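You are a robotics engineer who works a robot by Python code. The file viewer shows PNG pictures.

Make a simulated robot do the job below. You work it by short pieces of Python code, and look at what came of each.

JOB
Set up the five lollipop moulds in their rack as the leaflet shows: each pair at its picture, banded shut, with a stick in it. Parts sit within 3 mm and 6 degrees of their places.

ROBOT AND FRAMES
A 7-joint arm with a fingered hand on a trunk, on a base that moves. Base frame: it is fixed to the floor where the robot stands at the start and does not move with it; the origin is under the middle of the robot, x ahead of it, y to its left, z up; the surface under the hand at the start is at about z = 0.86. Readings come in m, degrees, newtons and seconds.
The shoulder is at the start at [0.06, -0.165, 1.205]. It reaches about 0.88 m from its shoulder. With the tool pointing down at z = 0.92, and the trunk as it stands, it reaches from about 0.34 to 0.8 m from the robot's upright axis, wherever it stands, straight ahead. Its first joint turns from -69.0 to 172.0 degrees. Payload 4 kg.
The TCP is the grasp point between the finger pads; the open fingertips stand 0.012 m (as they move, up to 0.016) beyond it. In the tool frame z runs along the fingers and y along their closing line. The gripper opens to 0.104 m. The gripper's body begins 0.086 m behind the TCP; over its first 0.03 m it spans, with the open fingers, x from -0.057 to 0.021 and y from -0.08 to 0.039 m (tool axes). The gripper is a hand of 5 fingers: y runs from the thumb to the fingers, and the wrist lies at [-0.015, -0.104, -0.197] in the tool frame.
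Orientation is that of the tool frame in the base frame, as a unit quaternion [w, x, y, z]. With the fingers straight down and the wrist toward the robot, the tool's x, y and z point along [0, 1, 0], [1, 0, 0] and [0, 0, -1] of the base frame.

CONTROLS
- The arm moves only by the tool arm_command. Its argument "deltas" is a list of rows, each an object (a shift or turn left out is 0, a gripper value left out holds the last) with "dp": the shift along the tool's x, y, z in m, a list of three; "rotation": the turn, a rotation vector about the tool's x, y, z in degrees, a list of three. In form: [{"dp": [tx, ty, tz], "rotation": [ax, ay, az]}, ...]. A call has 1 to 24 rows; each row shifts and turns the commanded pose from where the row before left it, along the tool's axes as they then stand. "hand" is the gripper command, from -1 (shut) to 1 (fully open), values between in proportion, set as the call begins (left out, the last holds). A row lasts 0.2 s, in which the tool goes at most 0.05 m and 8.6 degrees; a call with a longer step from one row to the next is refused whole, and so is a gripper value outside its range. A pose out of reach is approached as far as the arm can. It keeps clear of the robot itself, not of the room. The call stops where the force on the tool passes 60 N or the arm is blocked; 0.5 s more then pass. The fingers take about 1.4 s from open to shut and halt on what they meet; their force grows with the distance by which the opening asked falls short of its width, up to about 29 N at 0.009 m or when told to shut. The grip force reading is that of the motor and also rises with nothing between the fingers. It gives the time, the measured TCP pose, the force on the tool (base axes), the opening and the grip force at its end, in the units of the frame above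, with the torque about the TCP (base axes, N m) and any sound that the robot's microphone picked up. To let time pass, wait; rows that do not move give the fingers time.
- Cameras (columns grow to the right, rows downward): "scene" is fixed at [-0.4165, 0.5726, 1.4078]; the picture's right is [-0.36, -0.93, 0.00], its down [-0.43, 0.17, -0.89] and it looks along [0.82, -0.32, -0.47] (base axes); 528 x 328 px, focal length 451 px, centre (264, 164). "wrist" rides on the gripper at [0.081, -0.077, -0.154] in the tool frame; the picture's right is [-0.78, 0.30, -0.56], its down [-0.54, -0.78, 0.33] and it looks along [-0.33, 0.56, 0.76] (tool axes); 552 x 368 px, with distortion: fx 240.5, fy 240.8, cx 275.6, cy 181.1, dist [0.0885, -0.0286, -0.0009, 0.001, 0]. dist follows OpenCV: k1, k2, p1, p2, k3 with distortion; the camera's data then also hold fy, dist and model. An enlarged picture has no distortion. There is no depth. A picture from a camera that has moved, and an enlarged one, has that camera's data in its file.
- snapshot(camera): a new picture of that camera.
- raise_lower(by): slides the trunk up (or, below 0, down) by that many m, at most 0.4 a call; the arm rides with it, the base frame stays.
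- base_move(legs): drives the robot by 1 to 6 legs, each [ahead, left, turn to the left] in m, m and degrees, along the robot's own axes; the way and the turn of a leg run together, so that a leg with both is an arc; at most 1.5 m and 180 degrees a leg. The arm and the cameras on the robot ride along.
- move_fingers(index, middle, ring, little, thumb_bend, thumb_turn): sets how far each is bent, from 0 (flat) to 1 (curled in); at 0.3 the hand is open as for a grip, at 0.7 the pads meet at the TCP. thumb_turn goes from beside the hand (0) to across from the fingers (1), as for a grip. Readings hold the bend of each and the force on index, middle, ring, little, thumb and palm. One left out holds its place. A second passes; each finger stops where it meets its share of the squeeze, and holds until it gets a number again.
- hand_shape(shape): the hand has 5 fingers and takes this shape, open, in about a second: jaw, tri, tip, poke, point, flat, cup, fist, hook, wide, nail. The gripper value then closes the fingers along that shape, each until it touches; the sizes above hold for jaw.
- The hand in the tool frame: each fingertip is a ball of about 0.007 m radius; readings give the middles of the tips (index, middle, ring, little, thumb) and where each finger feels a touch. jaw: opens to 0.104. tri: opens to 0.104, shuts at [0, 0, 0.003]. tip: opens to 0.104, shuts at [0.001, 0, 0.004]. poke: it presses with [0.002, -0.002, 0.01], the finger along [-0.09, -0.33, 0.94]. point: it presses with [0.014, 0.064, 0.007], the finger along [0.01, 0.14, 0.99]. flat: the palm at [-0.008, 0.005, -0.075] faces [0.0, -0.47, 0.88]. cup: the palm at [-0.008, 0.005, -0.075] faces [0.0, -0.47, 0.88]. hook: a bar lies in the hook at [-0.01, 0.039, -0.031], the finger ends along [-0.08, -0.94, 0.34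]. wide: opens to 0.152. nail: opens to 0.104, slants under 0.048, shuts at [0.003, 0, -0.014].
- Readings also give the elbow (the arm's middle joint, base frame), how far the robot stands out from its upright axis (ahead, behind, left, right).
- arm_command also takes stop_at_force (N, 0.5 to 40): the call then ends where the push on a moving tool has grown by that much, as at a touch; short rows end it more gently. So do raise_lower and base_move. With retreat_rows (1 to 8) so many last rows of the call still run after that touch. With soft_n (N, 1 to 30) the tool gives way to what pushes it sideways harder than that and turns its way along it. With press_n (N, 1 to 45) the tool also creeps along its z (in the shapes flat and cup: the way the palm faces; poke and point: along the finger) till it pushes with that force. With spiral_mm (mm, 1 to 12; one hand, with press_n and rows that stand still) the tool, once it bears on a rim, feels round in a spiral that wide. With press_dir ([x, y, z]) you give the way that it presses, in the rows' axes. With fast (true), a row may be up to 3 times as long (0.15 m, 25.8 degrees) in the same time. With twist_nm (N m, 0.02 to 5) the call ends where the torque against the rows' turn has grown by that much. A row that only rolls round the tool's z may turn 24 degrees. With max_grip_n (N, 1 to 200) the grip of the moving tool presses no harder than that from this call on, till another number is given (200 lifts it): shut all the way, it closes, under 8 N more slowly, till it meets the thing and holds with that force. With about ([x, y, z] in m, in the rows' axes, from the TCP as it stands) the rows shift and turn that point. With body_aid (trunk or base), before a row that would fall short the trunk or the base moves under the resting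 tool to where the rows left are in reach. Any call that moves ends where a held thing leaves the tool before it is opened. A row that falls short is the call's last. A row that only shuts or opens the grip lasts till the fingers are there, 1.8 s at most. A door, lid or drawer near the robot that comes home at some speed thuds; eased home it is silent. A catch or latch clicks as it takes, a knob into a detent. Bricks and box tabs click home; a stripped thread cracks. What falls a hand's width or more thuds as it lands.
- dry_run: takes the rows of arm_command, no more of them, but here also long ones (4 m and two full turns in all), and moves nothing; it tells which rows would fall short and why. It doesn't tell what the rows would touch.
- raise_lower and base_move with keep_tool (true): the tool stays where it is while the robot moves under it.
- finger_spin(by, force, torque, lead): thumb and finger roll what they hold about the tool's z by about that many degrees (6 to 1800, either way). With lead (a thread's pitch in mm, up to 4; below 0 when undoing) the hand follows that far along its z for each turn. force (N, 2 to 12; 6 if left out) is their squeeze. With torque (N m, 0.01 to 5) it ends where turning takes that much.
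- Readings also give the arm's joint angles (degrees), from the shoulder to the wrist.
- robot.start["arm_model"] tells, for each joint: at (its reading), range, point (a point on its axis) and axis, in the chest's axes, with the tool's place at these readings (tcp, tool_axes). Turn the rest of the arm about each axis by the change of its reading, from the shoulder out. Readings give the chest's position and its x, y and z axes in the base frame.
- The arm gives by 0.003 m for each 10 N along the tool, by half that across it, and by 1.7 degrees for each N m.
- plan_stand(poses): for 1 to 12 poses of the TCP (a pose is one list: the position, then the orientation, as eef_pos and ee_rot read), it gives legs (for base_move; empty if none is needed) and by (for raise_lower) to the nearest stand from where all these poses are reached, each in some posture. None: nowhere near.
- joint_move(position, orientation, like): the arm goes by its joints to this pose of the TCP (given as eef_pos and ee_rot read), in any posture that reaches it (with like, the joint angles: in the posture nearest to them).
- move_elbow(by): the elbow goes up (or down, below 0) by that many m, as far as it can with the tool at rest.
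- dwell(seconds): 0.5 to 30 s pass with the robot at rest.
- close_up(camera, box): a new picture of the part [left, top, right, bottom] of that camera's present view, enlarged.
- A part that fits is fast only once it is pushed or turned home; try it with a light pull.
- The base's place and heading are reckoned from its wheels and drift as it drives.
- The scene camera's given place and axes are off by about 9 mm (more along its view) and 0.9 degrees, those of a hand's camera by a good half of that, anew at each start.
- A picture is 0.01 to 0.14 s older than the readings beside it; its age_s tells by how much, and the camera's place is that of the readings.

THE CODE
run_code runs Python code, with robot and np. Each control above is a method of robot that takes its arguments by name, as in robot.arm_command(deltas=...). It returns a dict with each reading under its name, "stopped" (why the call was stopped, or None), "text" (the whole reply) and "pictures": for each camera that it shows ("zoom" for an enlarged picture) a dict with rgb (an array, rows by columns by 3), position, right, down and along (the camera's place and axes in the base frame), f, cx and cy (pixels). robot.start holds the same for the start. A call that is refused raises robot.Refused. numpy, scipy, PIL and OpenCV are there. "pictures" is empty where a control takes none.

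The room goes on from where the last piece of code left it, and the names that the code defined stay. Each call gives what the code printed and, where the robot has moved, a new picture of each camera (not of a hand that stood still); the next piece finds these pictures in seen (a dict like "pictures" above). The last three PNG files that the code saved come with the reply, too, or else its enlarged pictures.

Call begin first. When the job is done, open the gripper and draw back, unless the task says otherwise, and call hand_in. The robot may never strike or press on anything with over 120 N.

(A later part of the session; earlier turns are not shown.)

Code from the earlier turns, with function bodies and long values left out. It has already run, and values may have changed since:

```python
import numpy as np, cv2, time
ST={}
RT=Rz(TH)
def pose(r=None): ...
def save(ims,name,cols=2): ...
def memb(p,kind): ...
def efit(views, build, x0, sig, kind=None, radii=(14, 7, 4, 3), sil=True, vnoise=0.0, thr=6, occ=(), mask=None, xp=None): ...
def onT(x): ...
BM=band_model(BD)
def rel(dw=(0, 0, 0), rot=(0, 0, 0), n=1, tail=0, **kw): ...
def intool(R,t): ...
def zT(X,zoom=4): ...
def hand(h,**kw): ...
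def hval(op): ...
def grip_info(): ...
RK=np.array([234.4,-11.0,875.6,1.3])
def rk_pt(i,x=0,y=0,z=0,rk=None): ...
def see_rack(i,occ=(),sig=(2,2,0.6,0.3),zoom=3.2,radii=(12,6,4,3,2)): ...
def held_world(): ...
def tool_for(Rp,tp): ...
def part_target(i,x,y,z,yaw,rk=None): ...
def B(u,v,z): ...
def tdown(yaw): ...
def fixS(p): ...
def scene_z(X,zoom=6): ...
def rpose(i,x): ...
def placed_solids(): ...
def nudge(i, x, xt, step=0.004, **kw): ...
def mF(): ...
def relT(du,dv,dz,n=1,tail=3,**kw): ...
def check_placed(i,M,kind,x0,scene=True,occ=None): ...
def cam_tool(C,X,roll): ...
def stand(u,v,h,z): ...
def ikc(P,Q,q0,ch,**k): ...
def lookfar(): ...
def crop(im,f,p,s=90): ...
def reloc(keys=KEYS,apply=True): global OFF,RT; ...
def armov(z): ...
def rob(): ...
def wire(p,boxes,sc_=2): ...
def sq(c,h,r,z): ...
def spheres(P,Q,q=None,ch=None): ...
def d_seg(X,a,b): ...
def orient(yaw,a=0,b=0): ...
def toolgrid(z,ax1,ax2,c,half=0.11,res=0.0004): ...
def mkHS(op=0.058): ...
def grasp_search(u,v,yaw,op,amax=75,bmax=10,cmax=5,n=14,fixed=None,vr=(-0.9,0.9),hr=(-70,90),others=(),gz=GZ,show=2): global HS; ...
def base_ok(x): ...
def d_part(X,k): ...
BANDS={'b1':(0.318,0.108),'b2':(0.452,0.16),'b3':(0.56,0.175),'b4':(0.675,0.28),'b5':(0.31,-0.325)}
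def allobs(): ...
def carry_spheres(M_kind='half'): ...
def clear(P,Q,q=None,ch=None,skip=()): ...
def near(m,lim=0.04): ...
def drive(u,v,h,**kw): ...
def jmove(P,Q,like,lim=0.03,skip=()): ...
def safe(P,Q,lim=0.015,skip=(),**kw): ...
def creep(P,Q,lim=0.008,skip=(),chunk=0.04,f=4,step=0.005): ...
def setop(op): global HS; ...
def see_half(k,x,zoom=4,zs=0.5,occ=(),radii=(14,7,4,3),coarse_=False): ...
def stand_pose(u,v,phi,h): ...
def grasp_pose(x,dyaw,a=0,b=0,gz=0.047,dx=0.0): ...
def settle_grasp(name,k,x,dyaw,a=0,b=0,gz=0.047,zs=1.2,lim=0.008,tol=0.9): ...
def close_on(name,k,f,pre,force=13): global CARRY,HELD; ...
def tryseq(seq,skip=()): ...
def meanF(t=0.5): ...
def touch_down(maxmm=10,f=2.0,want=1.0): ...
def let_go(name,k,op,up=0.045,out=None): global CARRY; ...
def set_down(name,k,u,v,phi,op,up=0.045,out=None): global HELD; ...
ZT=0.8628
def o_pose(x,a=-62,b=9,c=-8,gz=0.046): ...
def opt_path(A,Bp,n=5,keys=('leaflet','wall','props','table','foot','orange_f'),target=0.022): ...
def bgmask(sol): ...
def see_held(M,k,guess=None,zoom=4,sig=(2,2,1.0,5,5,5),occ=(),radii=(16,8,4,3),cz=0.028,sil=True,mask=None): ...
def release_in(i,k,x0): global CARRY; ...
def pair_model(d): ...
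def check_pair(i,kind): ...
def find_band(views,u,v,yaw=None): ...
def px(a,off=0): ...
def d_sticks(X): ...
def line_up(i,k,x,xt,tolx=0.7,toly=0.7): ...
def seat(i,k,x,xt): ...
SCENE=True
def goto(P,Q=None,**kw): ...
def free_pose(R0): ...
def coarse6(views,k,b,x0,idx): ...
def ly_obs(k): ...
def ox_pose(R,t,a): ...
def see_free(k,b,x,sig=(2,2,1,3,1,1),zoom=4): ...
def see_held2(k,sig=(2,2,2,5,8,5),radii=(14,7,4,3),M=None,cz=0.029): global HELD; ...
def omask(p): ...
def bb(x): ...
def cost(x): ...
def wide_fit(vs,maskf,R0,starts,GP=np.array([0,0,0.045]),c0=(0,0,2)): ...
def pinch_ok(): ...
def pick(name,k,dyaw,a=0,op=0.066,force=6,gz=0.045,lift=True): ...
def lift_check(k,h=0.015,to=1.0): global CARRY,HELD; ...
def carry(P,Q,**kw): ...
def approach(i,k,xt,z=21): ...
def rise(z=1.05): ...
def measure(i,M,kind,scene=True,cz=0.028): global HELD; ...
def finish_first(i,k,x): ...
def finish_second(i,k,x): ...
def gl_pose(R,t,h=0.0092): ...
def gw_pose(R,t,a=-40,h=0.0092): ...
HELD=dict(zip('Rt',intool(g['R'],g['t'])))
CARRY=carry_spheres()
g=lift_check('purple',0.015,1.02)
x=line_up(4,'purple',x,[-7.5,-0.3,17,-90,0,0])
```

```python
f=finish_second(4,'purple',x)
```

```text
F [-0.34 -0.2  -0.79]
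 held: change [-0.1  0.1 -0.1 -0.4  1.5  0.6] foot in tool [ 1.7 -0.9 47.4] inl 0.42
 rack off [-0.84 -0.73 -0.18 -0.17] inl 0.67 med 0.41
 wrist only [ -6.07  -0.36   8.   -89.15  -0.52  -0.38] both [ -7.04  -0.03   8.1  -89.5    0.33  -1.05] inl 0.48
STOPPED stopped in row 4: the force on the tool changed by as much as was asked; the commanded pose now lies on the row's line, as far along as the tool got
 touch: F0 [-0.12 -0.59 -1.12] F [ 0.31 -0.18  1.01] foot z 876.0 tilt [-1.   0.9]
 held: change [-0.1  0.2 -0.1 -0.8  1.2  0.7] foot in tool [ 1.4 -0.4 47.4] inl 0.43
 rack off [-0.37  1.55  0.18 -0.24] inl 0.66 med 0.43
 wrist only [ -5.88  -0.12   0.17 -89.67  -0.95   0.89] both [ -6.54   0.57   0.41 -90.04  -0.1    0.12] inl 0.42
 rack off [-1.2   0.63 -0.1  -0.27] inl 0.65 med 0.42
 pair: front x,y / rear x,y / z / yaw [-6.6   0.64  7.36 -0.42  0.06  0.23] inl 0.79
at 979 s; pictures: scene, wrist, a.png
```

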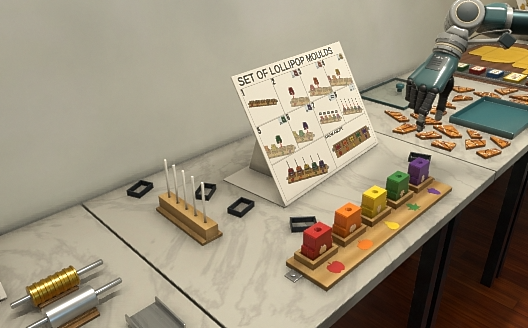

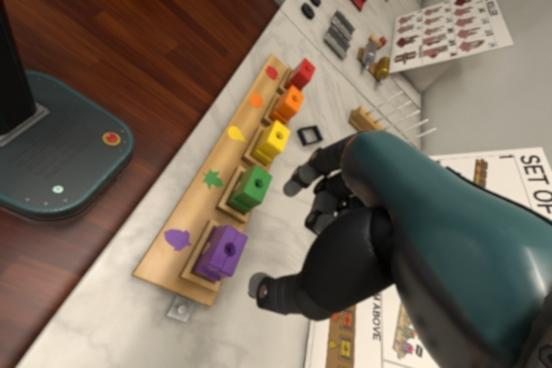

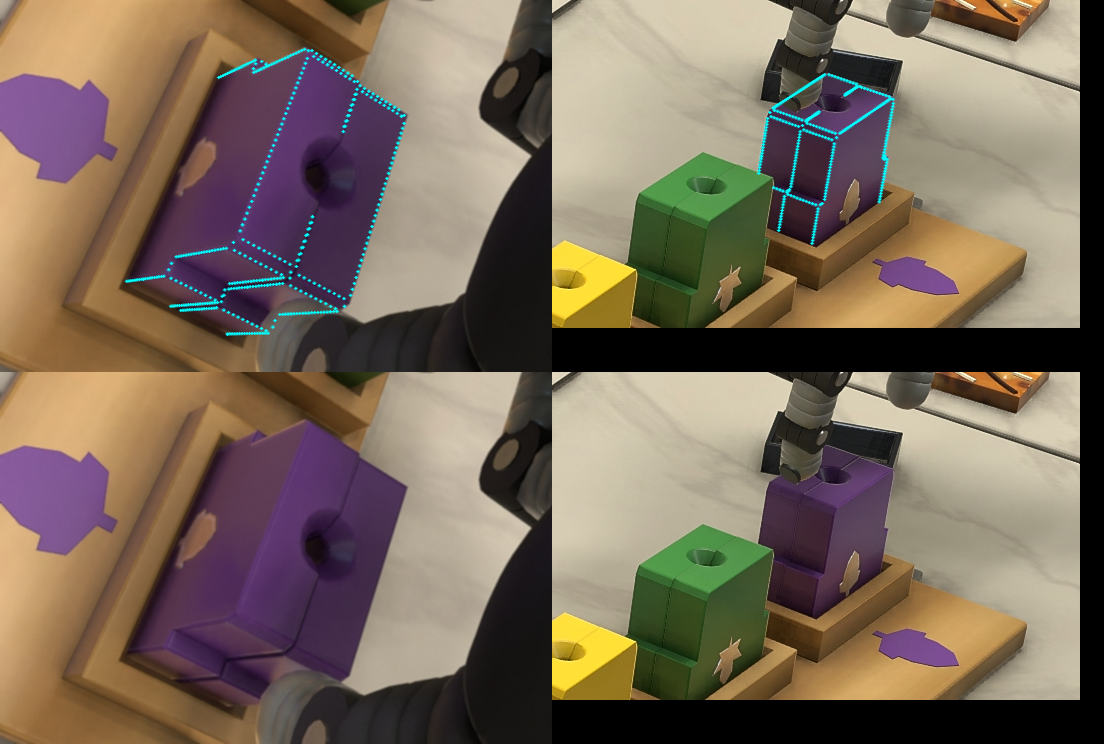

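```python
setop(0.068)
safe(B(0.28,-0.29,1.04),tdown(40))
safe(B(0.31,-0.325,0.93),tdown(20),step=0.02)
X=B(0.31,-0.325,ZT+0.007);z=zT(X,3.5);s=scene_z(X)
f=find_band([z],310,-325);save(f['ims']+[z['rgb'],s['rgb']],'a.png')
```

```text
band [ 306.2 -324.2  864.   201.8] iou 0.36 inl 0.79
at 983 s; pictures: scene, wrist, a.png
```

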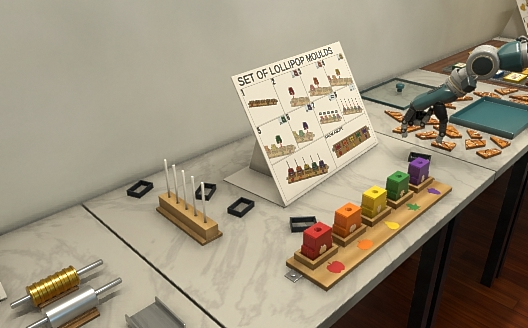

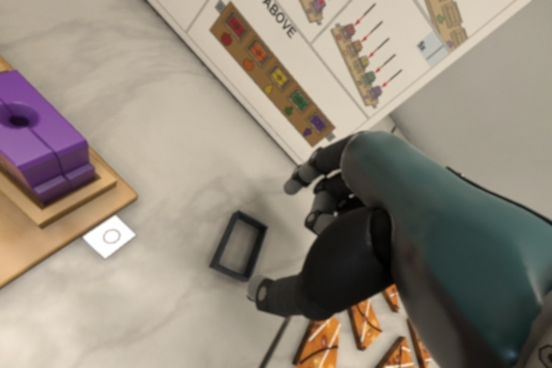

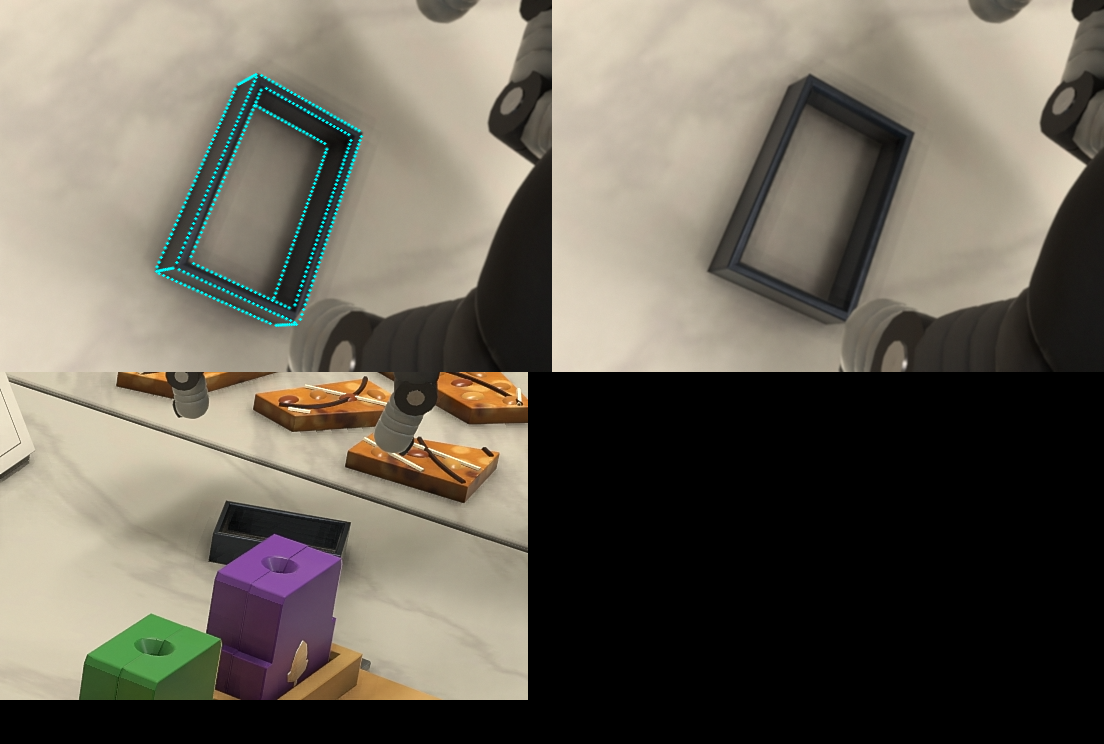

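```python
BX={'b5':np.array([306.2,-324.2,0,21.8])}
rise(1.02);setop(0.064)
Q=tdown(90+RK[3])
safe(rk_pt(4,0.4,0,130),Q)
safe(rk_pt(4,0.4,0,72),Q,step=0.015,skip=('mould4',),lim=0.005)
k=see_rack(4,placed_solids());o=k['x'][:3]
creep(rk_pt(4,0.4+o[0],0.1+o[1],26+3+o[2]),Q,skip=('mould4','rack'),lim=0.003,f=2.5,chunk=0.03)
X=rk_pt(4,0,0,30);save([zT(X,3.5)['rgb'],scene_z(X)['rgb']],'a.png');print(mF())
```

```text
rack off [-1.31  1.78  0.04 -0.06] inl 0.70 med 0.38
STOPPED stopped in row 5: the force on the tool changed by as much as was asked; the commanded pose now lies on the row's line, as far along as the tool got
time_s: 990.9
eef_pos: [0.2996, -0.0668, 0.9075]
ee_rot: [-0.001, -0.207, 0.978, -0.003]
ft_force: [-0.1, 0.9, 1.2]
torque: [-0.01, 0.02, -0.01]
opening: 0.063
grasp_force: 0.1
shape: tip
bend: [0.45, 0.93, 0.95, 0.96, 0.45, 1.0]
finger forces: [0.0, 0.4, 0.1, 0.0, 0.1, 0.0]
fingertips: [[0.0004, 0.0387, 0.0038], [-0.0087, -0.0038, -0.0462], [-0.0248, -0.0072, -0.0553], [-0.0365, -0.0083, -0.0619], [-0.0006, -0.0402, 0.003]]
touch: [-, [-0.0113, 0.0209, -0.023], -, -, -]
joint angles: [49.1, 65.7, -67.2, 96.6, 108.4, -63.0, -74.5]
elbow: [0.1513, -0.3875, 1.1854]
joints allow a turn about the tool's z of: [200.0, -130.0]
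trunk travel left (down, up): [-0.776, 0.134]
robot x, y, heading: [-0.2066, -0.0244, 22.7]
stands out: [0.513, 0.24, 0.24, 0.543]
chest position: [-0.1982, -0.0307, 1.2813]
chest axes: [[0.9228, 0.3852, -0.0019], [-0.3852, 0.9228, 0.0034], [0.0031, -0.0024, 1.0]]
stopped in row 5: the force on the tool changed by as much as was asked; the commanded pose now lies on the row's line, as far along as the tool got
Traceback (most recent call last):
  File "code154", line 7, in <module>
    creep(rk_pt(4,0.4+o[0],0.1+o[1],26+3+o[2]),Q,skip=('mould4','rack'),lim=0.003,f=2.5,chunk=0.03)
    ~~~~~^^^^^^^^^^^^^^^^^^^^^^^^^^^^^^^^^^^^^^^^^^^^^^^^^^^^^^^^^^^^^^^^^^^^^^^^^^^^^^^^^^^^^^^^^^
  File "code58", line 13, in creep
    if r['stopped']: print(r['text']);raise RuntimeError('stopped')
                                      ^^^^^^^^^^^^^^^^^^^^^^^^^^^^^
RuntimeError: stopped
at 991 s; pictures: scene, wrist, 1746_zoom.png
```

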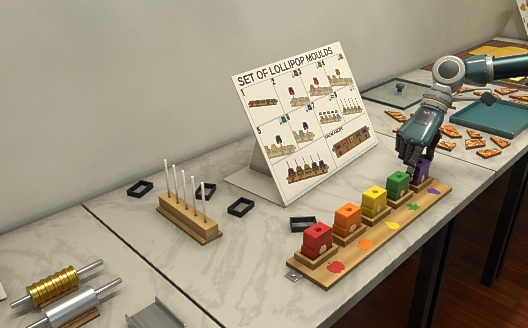

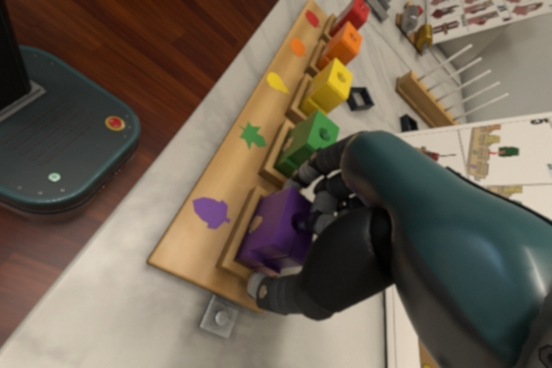

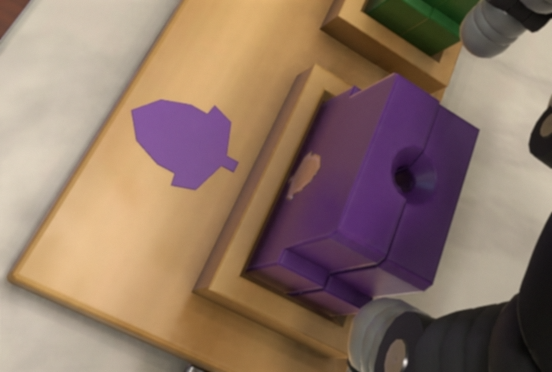

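```python
rel([0,0,0.0095],n=4,tail=2)
k=see_rack(4,placed_solids());P,Q=pose()
Rr,tr=onT(k['rk']);c=rk_pt(4,0,0,0,k['rk']);T=np.array(ST['fingertips'])[[0,4]]@Q.T+P
print('tips in pocket frame',((T-c)@Rr*1000).round(1))
X=rk_pt(4,0,0,30);save([zT(X,3.5)['rgb'],scene_z(X)['rgb']]+k['ims'],'a.png')
```

```text
rack off [-1.63 -1.18 -0.38 -0.1 ] inl 0.67 med 0.37
tips in pocket frame [[ -0.3  38.4  36.9]
 [  0.9 -40.5  38.1]]
at 992 s; pictures: scene, wrist, a.png
```

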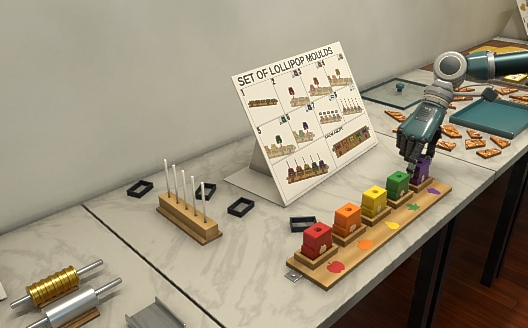

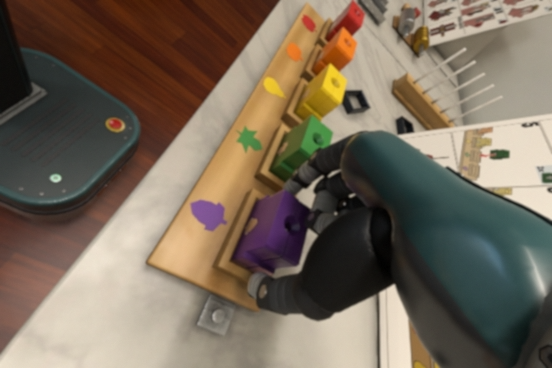

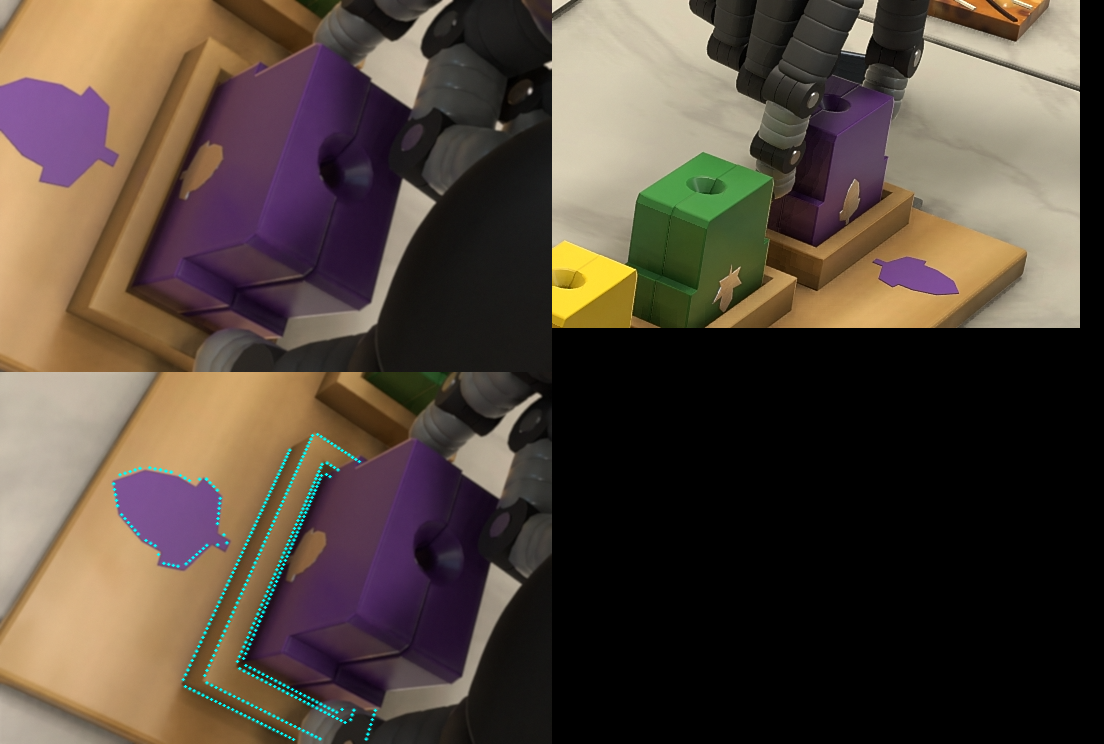

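```python
rel(RT@np.array([0,0.001,0.002]),n=2,tail=2)
hand(hval(0.053));hand(-1,max_grip_n=3);grip_info()
X=rk_pt(4,0,0,30);im=[zT(X,3.5)['rgb'],scene_z(X)['rgb']]
hand(hval(0.056),max_grip_n=6);setop(0.064);rel([0,0,0.045],n=6)
f=check_pair(4,'purple');save(im,'b.png')
```

```text
open 0.041 grip 3.3 ff [3.0, 0.0, 0.1, 0.0, 2.6, 0.0] tips [[0.5, 28.0, 3.9], [-7.9, -3.4, -51.6], [-0.9, -29.3, 2.7]] F [-1.1, 1.1, 0.6]
 rack off [ 1.36  1.61  0.23 -0.07] inl 0.76 med 0.27
 pair: front x,y / rear x,y / z / yaw [-6.64  0.71  7.49 -0.25  0.15  0.27] inl 0.95
at 999 s; pictures: scene, wrist, a.png, b.png
```

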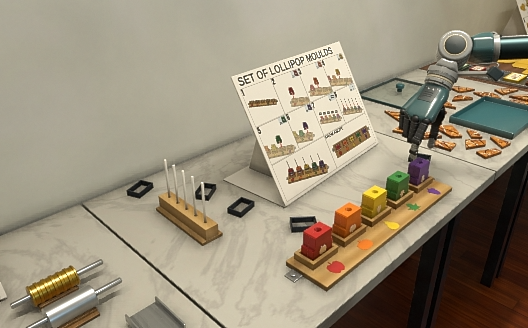

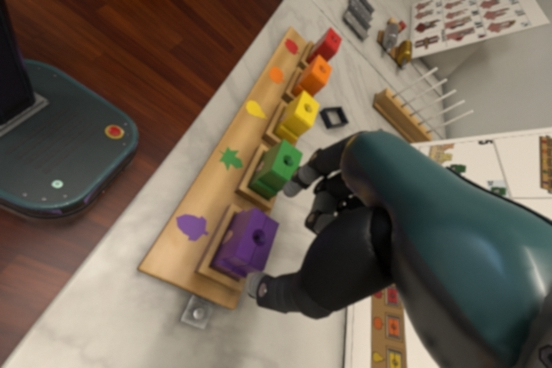

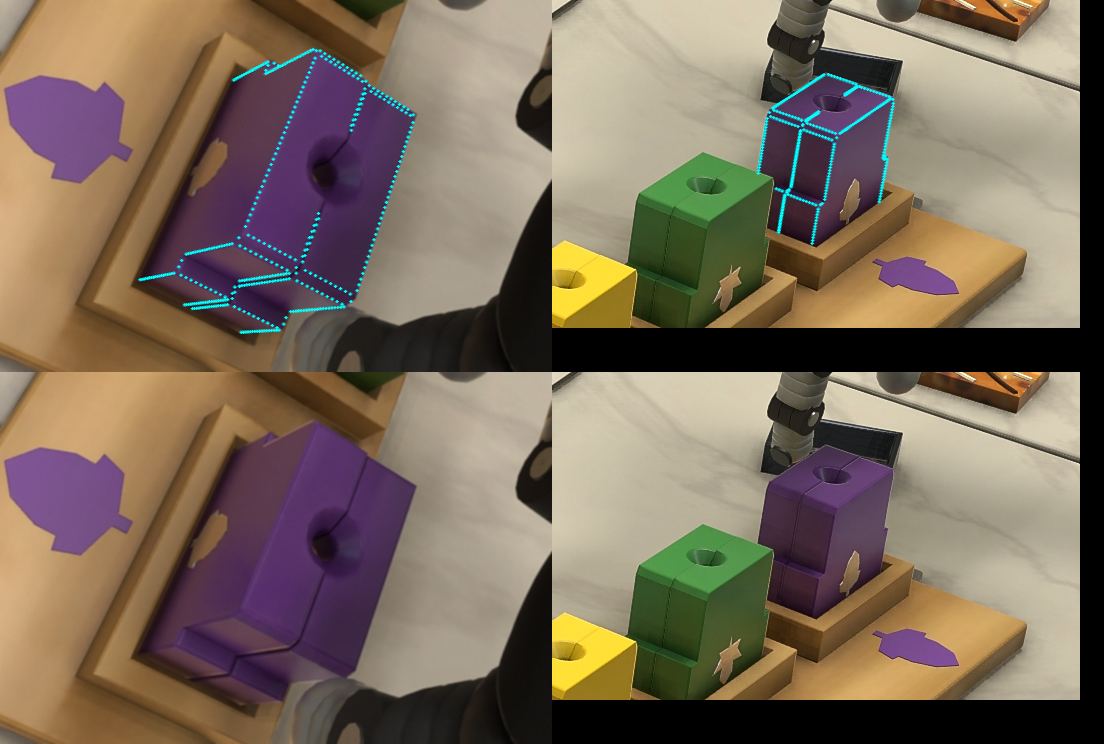

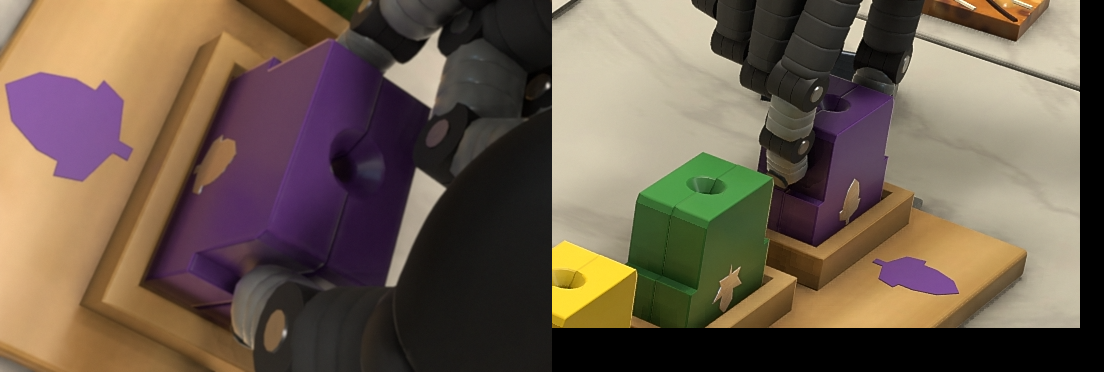

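```python
def band_grasp(x,dyaw,a=0,gz=0.0100,dx=0.0):
    Q=orient(x[3]+dyaw,a);z=x[2] if x[2]>0 else ZT*1000
    return B(x[0]/1000,x[1]/1000,z/1000+gz)+tdown(x[3]+dyaw)[:,0]*dx-Q@[0,0,0.003],Q
def see_band(x,zoom=4,zs=0.7,scene=False,radii=(14,7,4,3),mask=None):
    X=B(x[0]/1000,x[1]/1000,ZT+0.007);vs=[zT(X,zoom)]+([scene_z(X)] if scene else [])
    f=efit(vs,lambda x:(BM,*onT(x)),[x[0],x[1],ZT*1000,x[3]],[3,3,zs,4],'dark',radii=radii,vnoise=0.0008 if scene else 0,mask=mask);f['z']=vs[0]
    print(' band seen',f['x'].round(1),'inl %.2f'%f['inl']);return f
def over_band(name,dyaw,a=0,op=0.068,hover=0.06):
    x=BX[name];setop(op);P,Q=band_grasp(x,dyaw,a)
    safe(P+[0,0,hover],Q,step=0.025,lim=0.008)
    safe(P+[0,0,0.025],Q,step=0.012,lim=0.008,skip=(name,))
    f=see_band(x,radii=(20,10,5,3));save(f['ims'],'a.png')
    if f['inl']<0.6: raise RuntimeError('poor fit')
    x=f['x'].copy();BX[name]=x
    P,Q=band_grasp(x,dyaw,a,gz=0.014);creep(P,Q,skip=(name,'table','foot'),lim=0.005,f=3)
    for it in range(2):
        f=see_band(x,zs=1.0,radii=(10,5,3));x=f['x'].copy();P2,Q2=band_grasp(x,dyaw,a,gz=0.014);e=pose()[1].T@(P2-pose()[0])*1000;print(' err tool',e.round(1))
        if f['inl']<0.5: save(f['ims'],'a.png');raise RuntimeError('poor fit')
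        if np.linalg.norm(e[:2])<1.0: break
        goto(P2,Q2,stop_at_force=3)
    save(f['ims'],'a.png');BX[name]=x;return f
rise(1.02);safe(B(0.29,-0.3,1.02),tdown(30))
f=over_band('b5',0)
F0=meanF();r=rel([0,0,-0.008],n=8,stop_at_force=2);F=meanF();P,Q=pose()
T=np.array(ST['fingertips'])[[0,4]]@Q.T+P;print('tips above table',(T[:,2]-ZT)*1000,F0,F,ST['touch'],ST['finger forces'])
X=B(BX['b5'][0]/1000,BX['b5'][1]/1000,ZT+0.007);save([zT(X,3.5)['rgb'],scene_z(X)['rgb']],'b.png')
```

```text
band seen [ 305.1 -324.8  862.5   21.6] inl 0.60
 crept to [ 0.3057 -0.3257  0.8801] q [44.1, 75.2, -69.7, 93.0, 80.9, -29.4, -6.0] {}
 band seen [ 305.6 -325.4  862.6   21.6] inl 0.53
 err tool [0.3 0.  0.5]
Traceback (most recent call last):
  File "code157", line 25, in <module>
    T=np.array(ST['fingertips'])[[0,4]]@Q.T+P;print('tips above table',(T[:,2]-ZT)*1000,F0,F,ST['touch'],ST['finger forces'])
                                                                                             ~~^^^^^^^^^
KeyError: 'touch'
at 1009 s; pictures: scene, wrist, a.png
```

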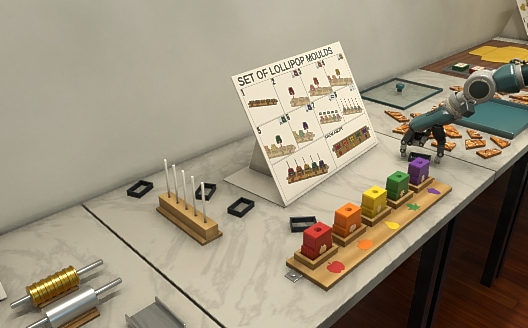

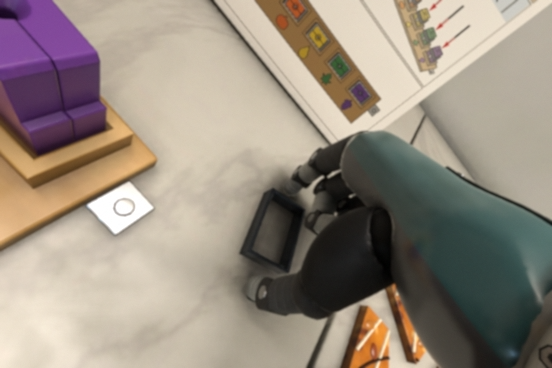

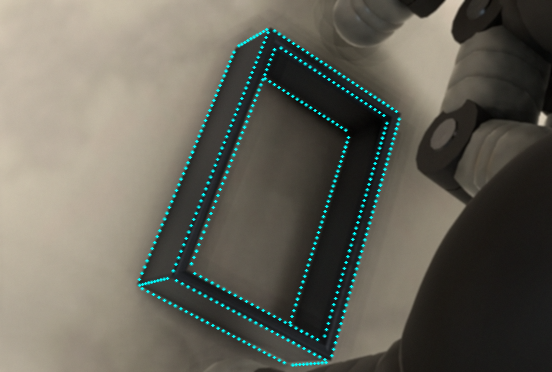

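```python
print('tips above table',(T[:,2]-ZT)*1000,F0,F,ST.get('touch'),ST['finger forces'],r['stopped'])
X=B(BX['b5'][0]/1000,BX['b5'][1]/1000,ZT+0.007);z=zT(X,3.5);f=see_band(BX['b5'],zoom=3.5,zs=1.5,radii=(8,5,3));save([z['rgb'],scene_z(X)['rgb']]+f['ims'],'b.png')
```

```text
tips above table [5.2435 6.256 ] [-0.1444 -0.3732  0.05  ] [ 0.0347 -0.1769  0.13  ] None [0.0, 0.0, 0.0, 0.0, 0.1, 0.0] None
 band seen [ 306.2 -325.9  862.3   21.7] inl 0.50
at 1009 s; pictures: b.png
```

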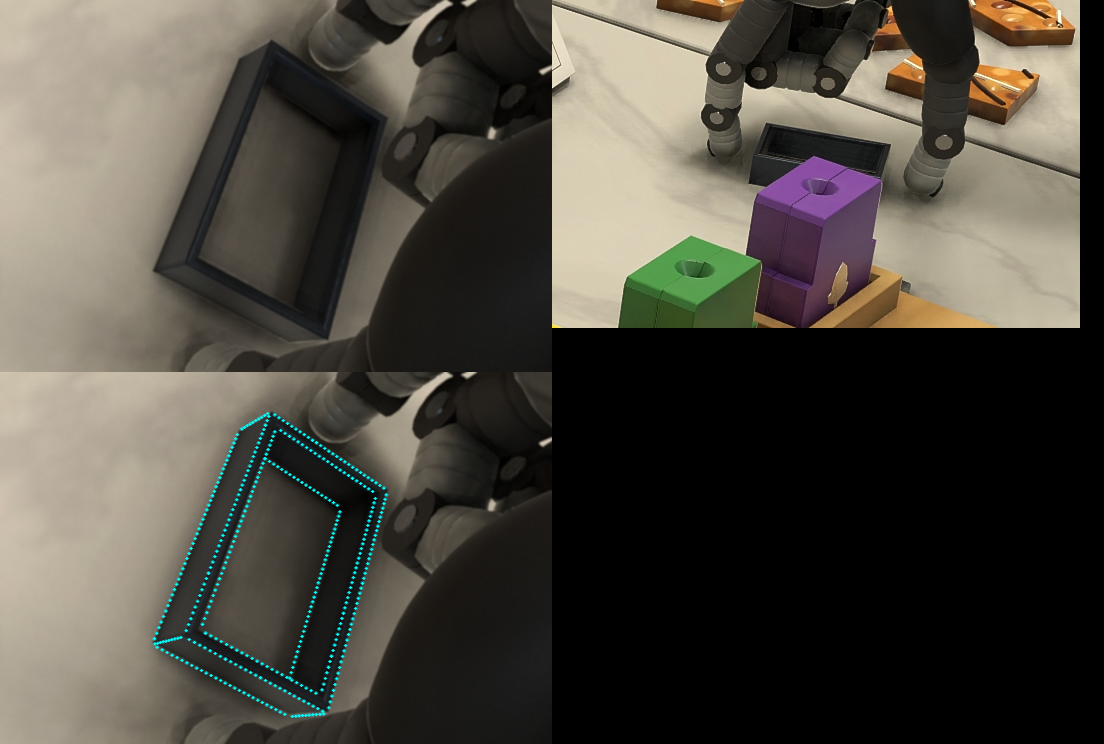

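```python
r=rel([0,0,-0.004],n=6,stop_at_force=1.5);F=meanF();P,Q=pose()
T=np.array(ST['fingertips'])[[0,4]]@Q.T+P;print('tips above table',(T[:,2]-ZT)*1000,F,ST.get('touch'),ST['finger forces'],r['stopped'])
```

```text
STOPPED stopped in row 5: the force on the tool changed by as much as was asked; the commanded pose now lies on the row's line, as far along as the tool got
tips above table [5.3769 6.5227] [ 0.011  -0.2861  0.14  ] None [0.1, 0.0, 0.1, 0.1, 0.0, 0.0] stopped in row 5: the force on the tool changed by as much as was asked; the commanded pose now lies on the row's line, as far along as the tool got
at 1011 s; pictures: scene, wrist
```

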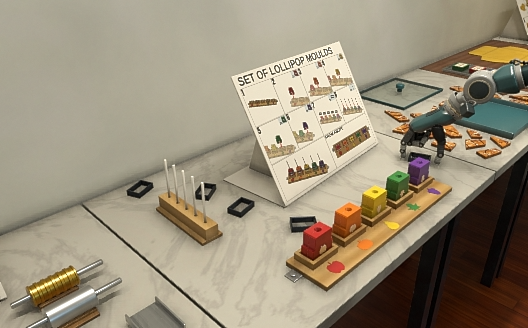

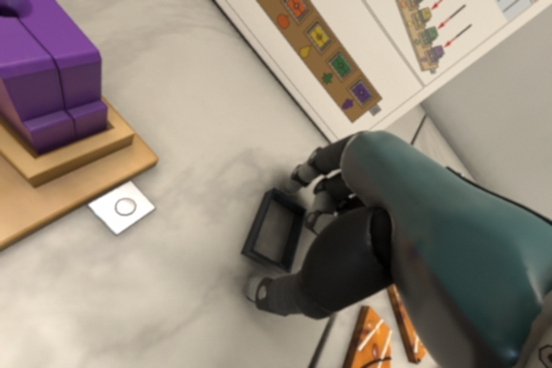

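```python
def close_band(name,force=5,pre=0.061):
    global HELD,CARRY
    f=see_band(BX[name],zs=1.0,radii=(8,5,3));R0,t0=intool(f['R'],f['t'])
    hand(hval(pre));hand(-1,max_grip_n=force);grip_info();print(' touch',ST.get('touch'));pinch_ok()
    if ST['grasp_force']<force*0.6: raise RuntimeError('no grip')
    g=see_held(BM,'dark',(R0,t0),cz=0.007,sig=(1.5,2,1,3,3,5),radii=(12,6,4,3));HELD=dict(R=g['Rt'],t=g['tt']);BANDS.pop(name,None)
    rel([0,0,0.012],n=4);rel([0,0,0.04],n=5);grip_info();pinch_ok()
    g2=see_held(BM,'dark',cz=0.007,sig=(1,1,1,2,4,2),radii=(10,6,4,3));HELD=dict(R=g2['Rt'],t=g2['tt']);CARRY=carry_spheres('band')
    save(g['ims']+g2['ims']+[g2['z']['rgb'],scene_z(held_world()[1])['rgb']],'a.png');print(HELD['R'].round(3));return g2
rel([0,0,0.0025],n=2,tail=1)
g=close_band('b5')
```

```text
band seen [ 305.9 -324.6  862.6   21.7] inl 0.52
 open 0.0484 grip 5.2 ff [4.8, 0.0, 0.0, 0.1, 4.7, 0.0] tips [[0.1, 30.9, 3.3], [-8.0, -4.4, -50.8], [0.4, -33.2, 3.9]] F [0.3, 0.2, 1.3]
 touch [[0.0008, 0.0254, 0.0045], None, None, None, [0.0002, -0.0271, 0.0029]]
 held: change [ 0.  -1.   0.5  0.2 -1.9  0.3] foot in tool [ 0.4 -0.9 10.8] inl 0.60
 open 0.0481 grip 5.2 ff [5.1, 0.1, 0.0, 0.0, 5.1, 0.1] tips [[0.5, 29.9, 4.3], [-7.8, -3.3, -57.3], [0.4, -33.2, 3.9]] F [0.2, -0.1, -0.1]
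 held: change [-0.7  0.4  0.4 -1.  -0.7 -0.6] foot in tool [-0.4 -0.3 11.2] inl 0.81
[[ 0.005  0.999  0.049]
 [ 1.    -0.005 -0.013]
 [-0.012  0.049 -0.999]]
at 1017 s; pictures: scene, wrist, a.png
```

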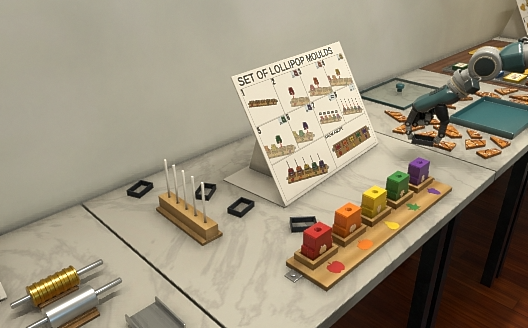

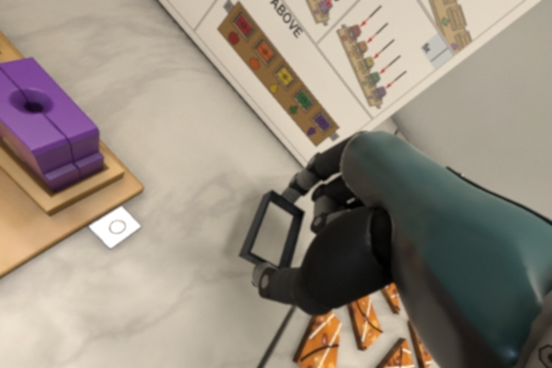

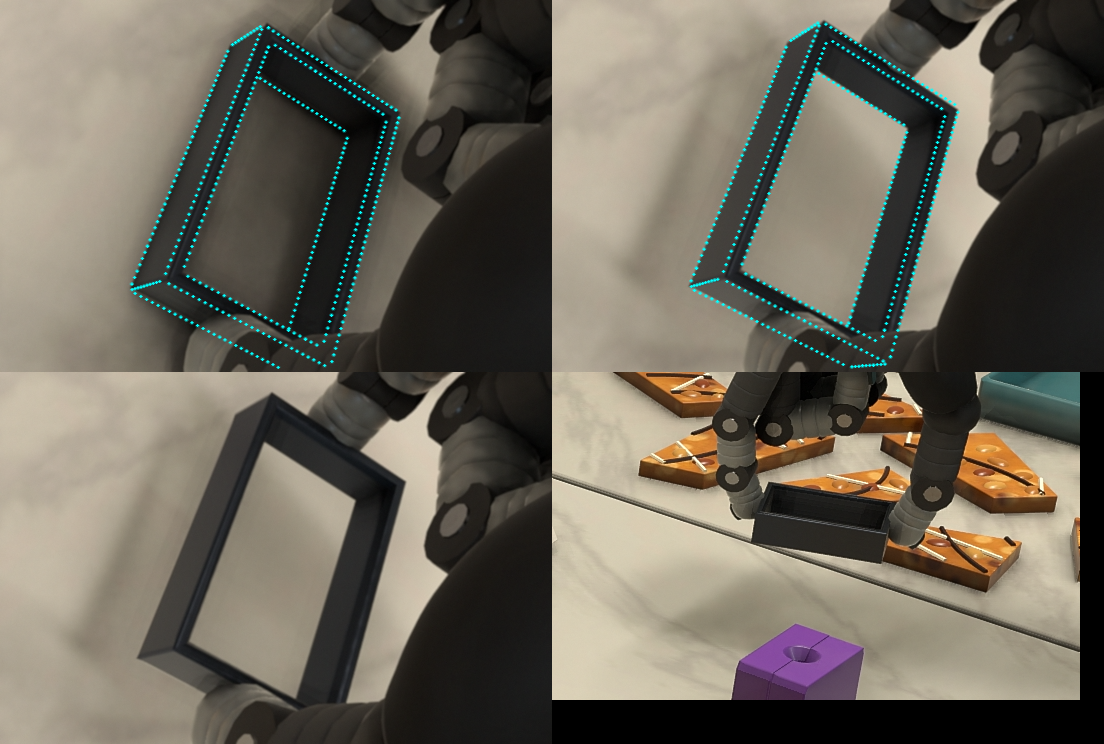

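```python
_memb=memb
def memb(p,kind):
    if kind=='dark': return -cv2.GaussianBlur(p['rgb'].astype(np.float32),(0,0),0.8).max(2)*1.5
    return _memb(p,kind)
KIND=['red','orange','yellow','green','purple']
PC={0:[0.2,-0.4],1:[0.1,-0.5],2:[0.25,-0.2],3:[0.6,-0.45],4:[0.42,0.23]}
def band_yaw(): return 90 if (HELD['R'][:,0]@[0,1,0])>0 else -90
def approach_band(i,z=66):
    yw=band_yaw();x0,y0=PC[i]
    carry(*tool_for(*part_target(i,x0,y0,110,yw)),lim=0.01)
    safe(*tool_for(*part_target(i,x0,y0,z,yw)),step=0.008,skip=('~mould%d'%i,'mould%d'%i),lim=0.004,stop_at_force=3)
    x,ims=measure(i,BM,'dark',SCENE,cz=0.007);save(ims,'a.png');return x
rise(1.0);print(band_yaw())
x=approach_band(4)
```

```text
90
 held: change [-0.1  0.1  0.2 -0.1 -0.3 -0.1] foot in tool [-0.6 -0.2 11.4] inl 0.76
 rack off [-0.4   0.85 -0.32 -0.1 ] inl 0.79 med 0.30
 wrist only [-0.54 -0.29 64.42 90.38 -0.15  0.21] both [-1.   -0.89 65.41 90.29  0.1   0.51] inl 0.73
at 1024 s; pictures: scene, wrist, a.png
```

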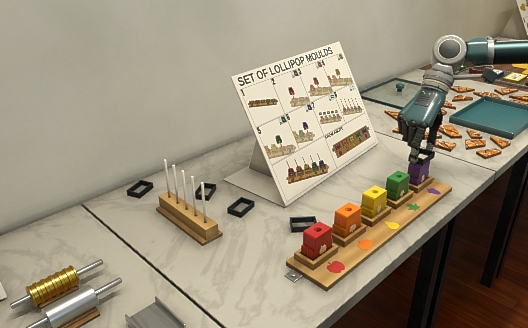

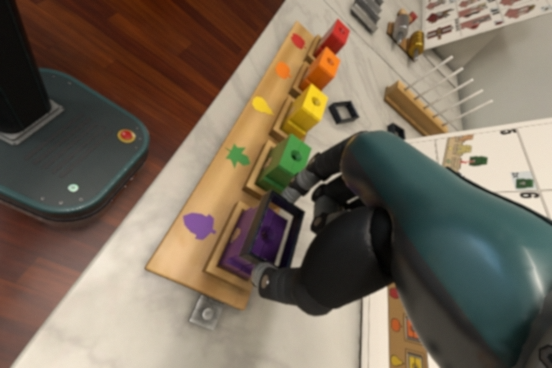

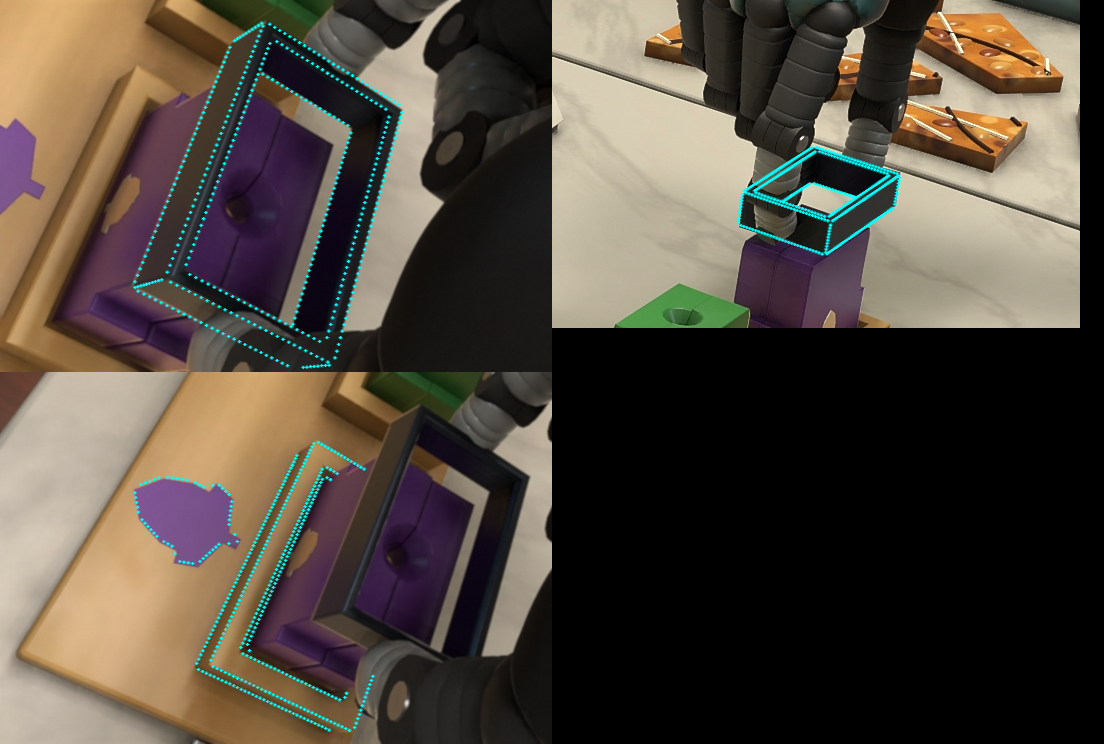

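```python
def line_band(i,x,z=60.5,tol=0.5):
    xt=[PC[i][0],PC[i][1],z,band_yaw()+0.2,0,0]
    for it in range(5):
        nudge(i,x,xt,step=0.0015,stop_at_force=2.5);x,ims=measure(i,BM,'dark',SCENE,cz=0.007)
        if abs(x[0]-xt[0])<tol and abs(x[1]-xt[1])<tol*1.3 and abs(x[3]-xt[3])<0.8: break
    save(ims,'a.png');return x
x=line_band(4,x)
```

```text
held: change [-0.1  0.1  0.2 -0.  -0.  -0. ] foot in tool [-0.7 -0.2 11.5] inl 0.76
 rack off [-0.54 -0.06  0.18 -0.05] inl 0.77 med 0.30
 wrist only [ 1.63  1.06 59.66 89.88 -0.52 -0.34] both [ 1.23  0.52 60.64 89.76 -0.18 -0.18] inl 0.71
 held: change [-0.   0.   0.1 -0.  -0.  -0. ] foot in tool [-0.7 -0.1 11.6] inl 0.76
 rack off [-0.5   0.16  0.22  0.04] inl 0.77 med 0.30
 wrist only [ 1.11  1.03 59.11 90.28 -0.47 -0.52] both [ 0.63  0.41 60.21 90.18 -0.14 -0.26] inl 0.70
at 1026 s; pictures: scene, wrist, a.png
```

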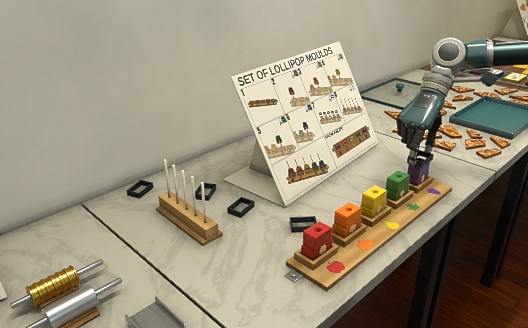

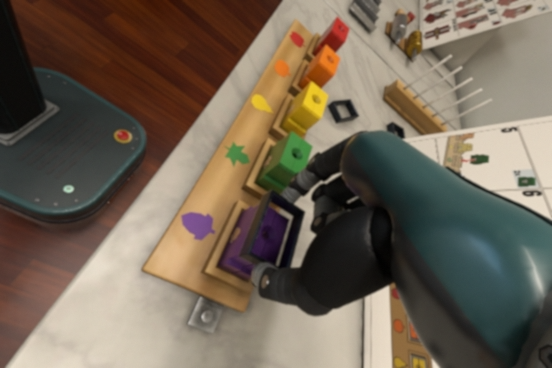

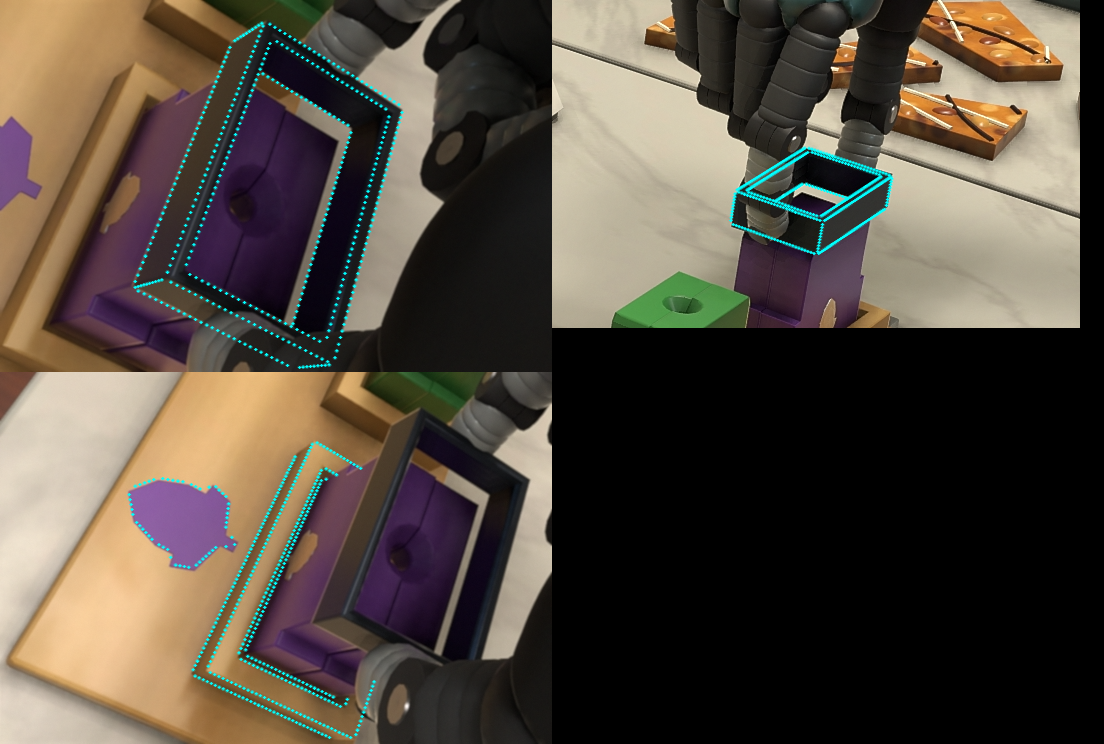

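```python
F0=meanF()
r=nudge(4,x,[0.3,0.2,53,90.2,0,0],step=0.001,stop_at_force=2);F=meanF();print(F0.round(2),F.round(2));grip_info()
g=see_held(BM,'dark',cz=0.007,sig=(0.5,0.5,0.5,1,5,1),radii=(10,6,4,3),occ=placed_solids())
x,ims=measure(4,BM,'dark',SCENE,cz=0.007);save(ims[:2]+[g['z']['rgb'],scene_z(rk_pt(4,0,0,50))['rgb']],'a.png')
```

```text
[-0.25  0.23 -0.6 ] [ 0.34 -0.21 -0.27]
 open 0.0481 grip 4.8 ff [5.1, 0.1, 0.0, 0.0, 5.2, 0.0] tips [[0.5, 29.9, 4.3], [-7.8, -3.3, -57.3], [0.4, -33.2, 3.9]] F [0.9, 0.1, -0.6]
 held: change [-0.1  0.1 -0.  -0.2 -1.1 -0.2] foot in tool [-1.  -0.  11.6] inl 0.72
 held: change [-0.1  0.1 -0.  -0.1 -1.1 -0.2] foot in tool [-1.  -0.  11.6] inl 0.73
 rack off [ 0.5   1.52  0.23 -0.06] inl 0.78 med 0.44
 wrist only [ 0.53  0.63 52.34 90.57 -1.44 -0.33] both [ 0.29  0.28 53.02 90.58 -1.4  -0.14] inl 0.68
at 1029 s; pictures: scene, wrist, a.png
```

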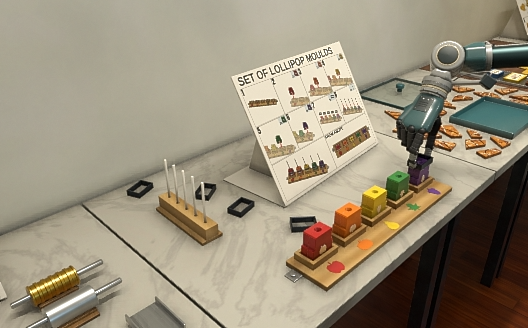

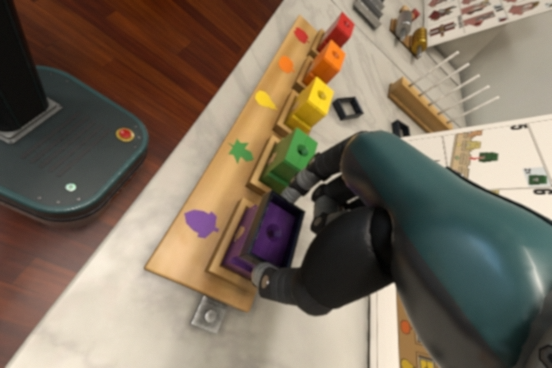

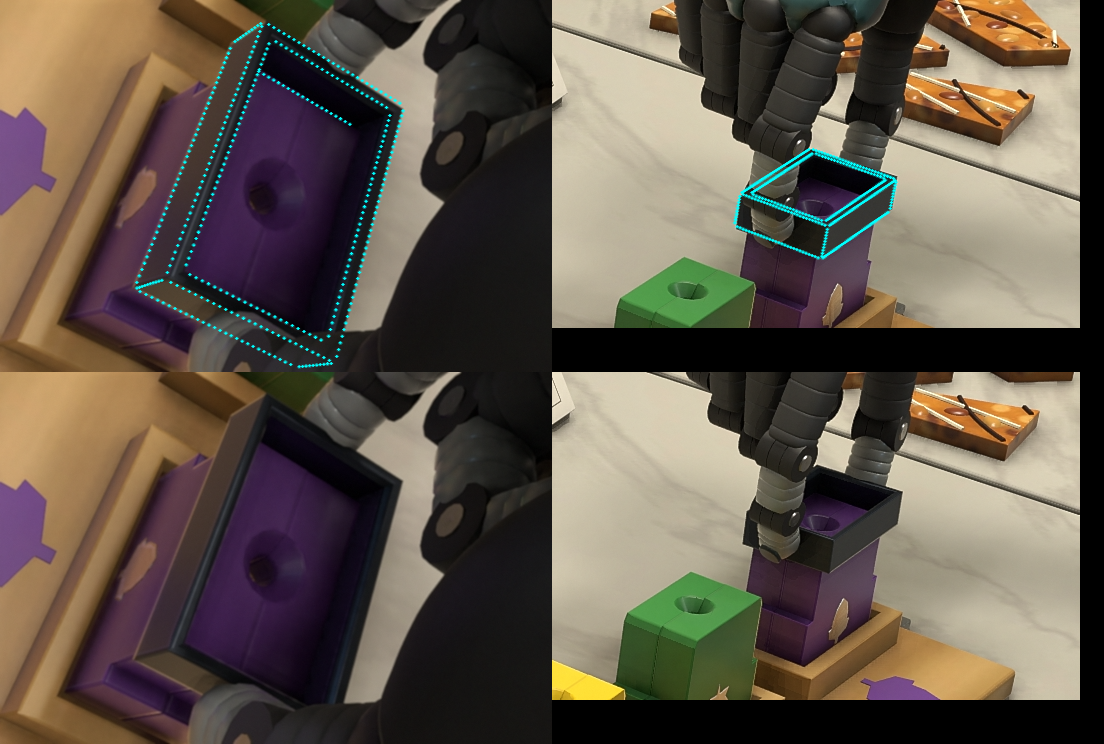

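```python
r=nudge(4,x,[0.3,0.2,33,90.3,x[4],x[5]*0],step=0.002,stop_at_force=3);F=meanF();print(F.round(2));grip_info()
x,ims=measure(4,BM,'dark',SCENE,cz=0.007);save(ims[:2]+[zT(rk_pt(4,0,0,40),3.5)['rgb'],scene_z(rk_pt(4,0,0,40))['rgb']],'a.png')
```

```text
[ 0.19 -0.24 -0.09]
 open 0.0481 grip 4.8 ff [5.2, 0.0, 0.0, 0.0, 4.9, 0.0] tips [[0.0, 29.9, 3.9], [-7.8, -3.3, -57.3], [0.4, -33.2, 3.9]] F [0.3, 0.1, -0.8]
 held: change [-0.1  0.1 -0.   0.2  0.9  0.2] foot in tool [-0.9  0.1 11.6] inl 0.50
 rack off [-0.19  1.17 -0.77 -0.06] inl 0.75 med 0.34
 wrist only [ 0.99  0.41 30.83 90.57 -1.44 -0.33] both [ 1.08  0.33 31.53 90.38 -0.98 -0.08] inl 0.48
at 1032 s; pictures: scene, wrist, a.png
```

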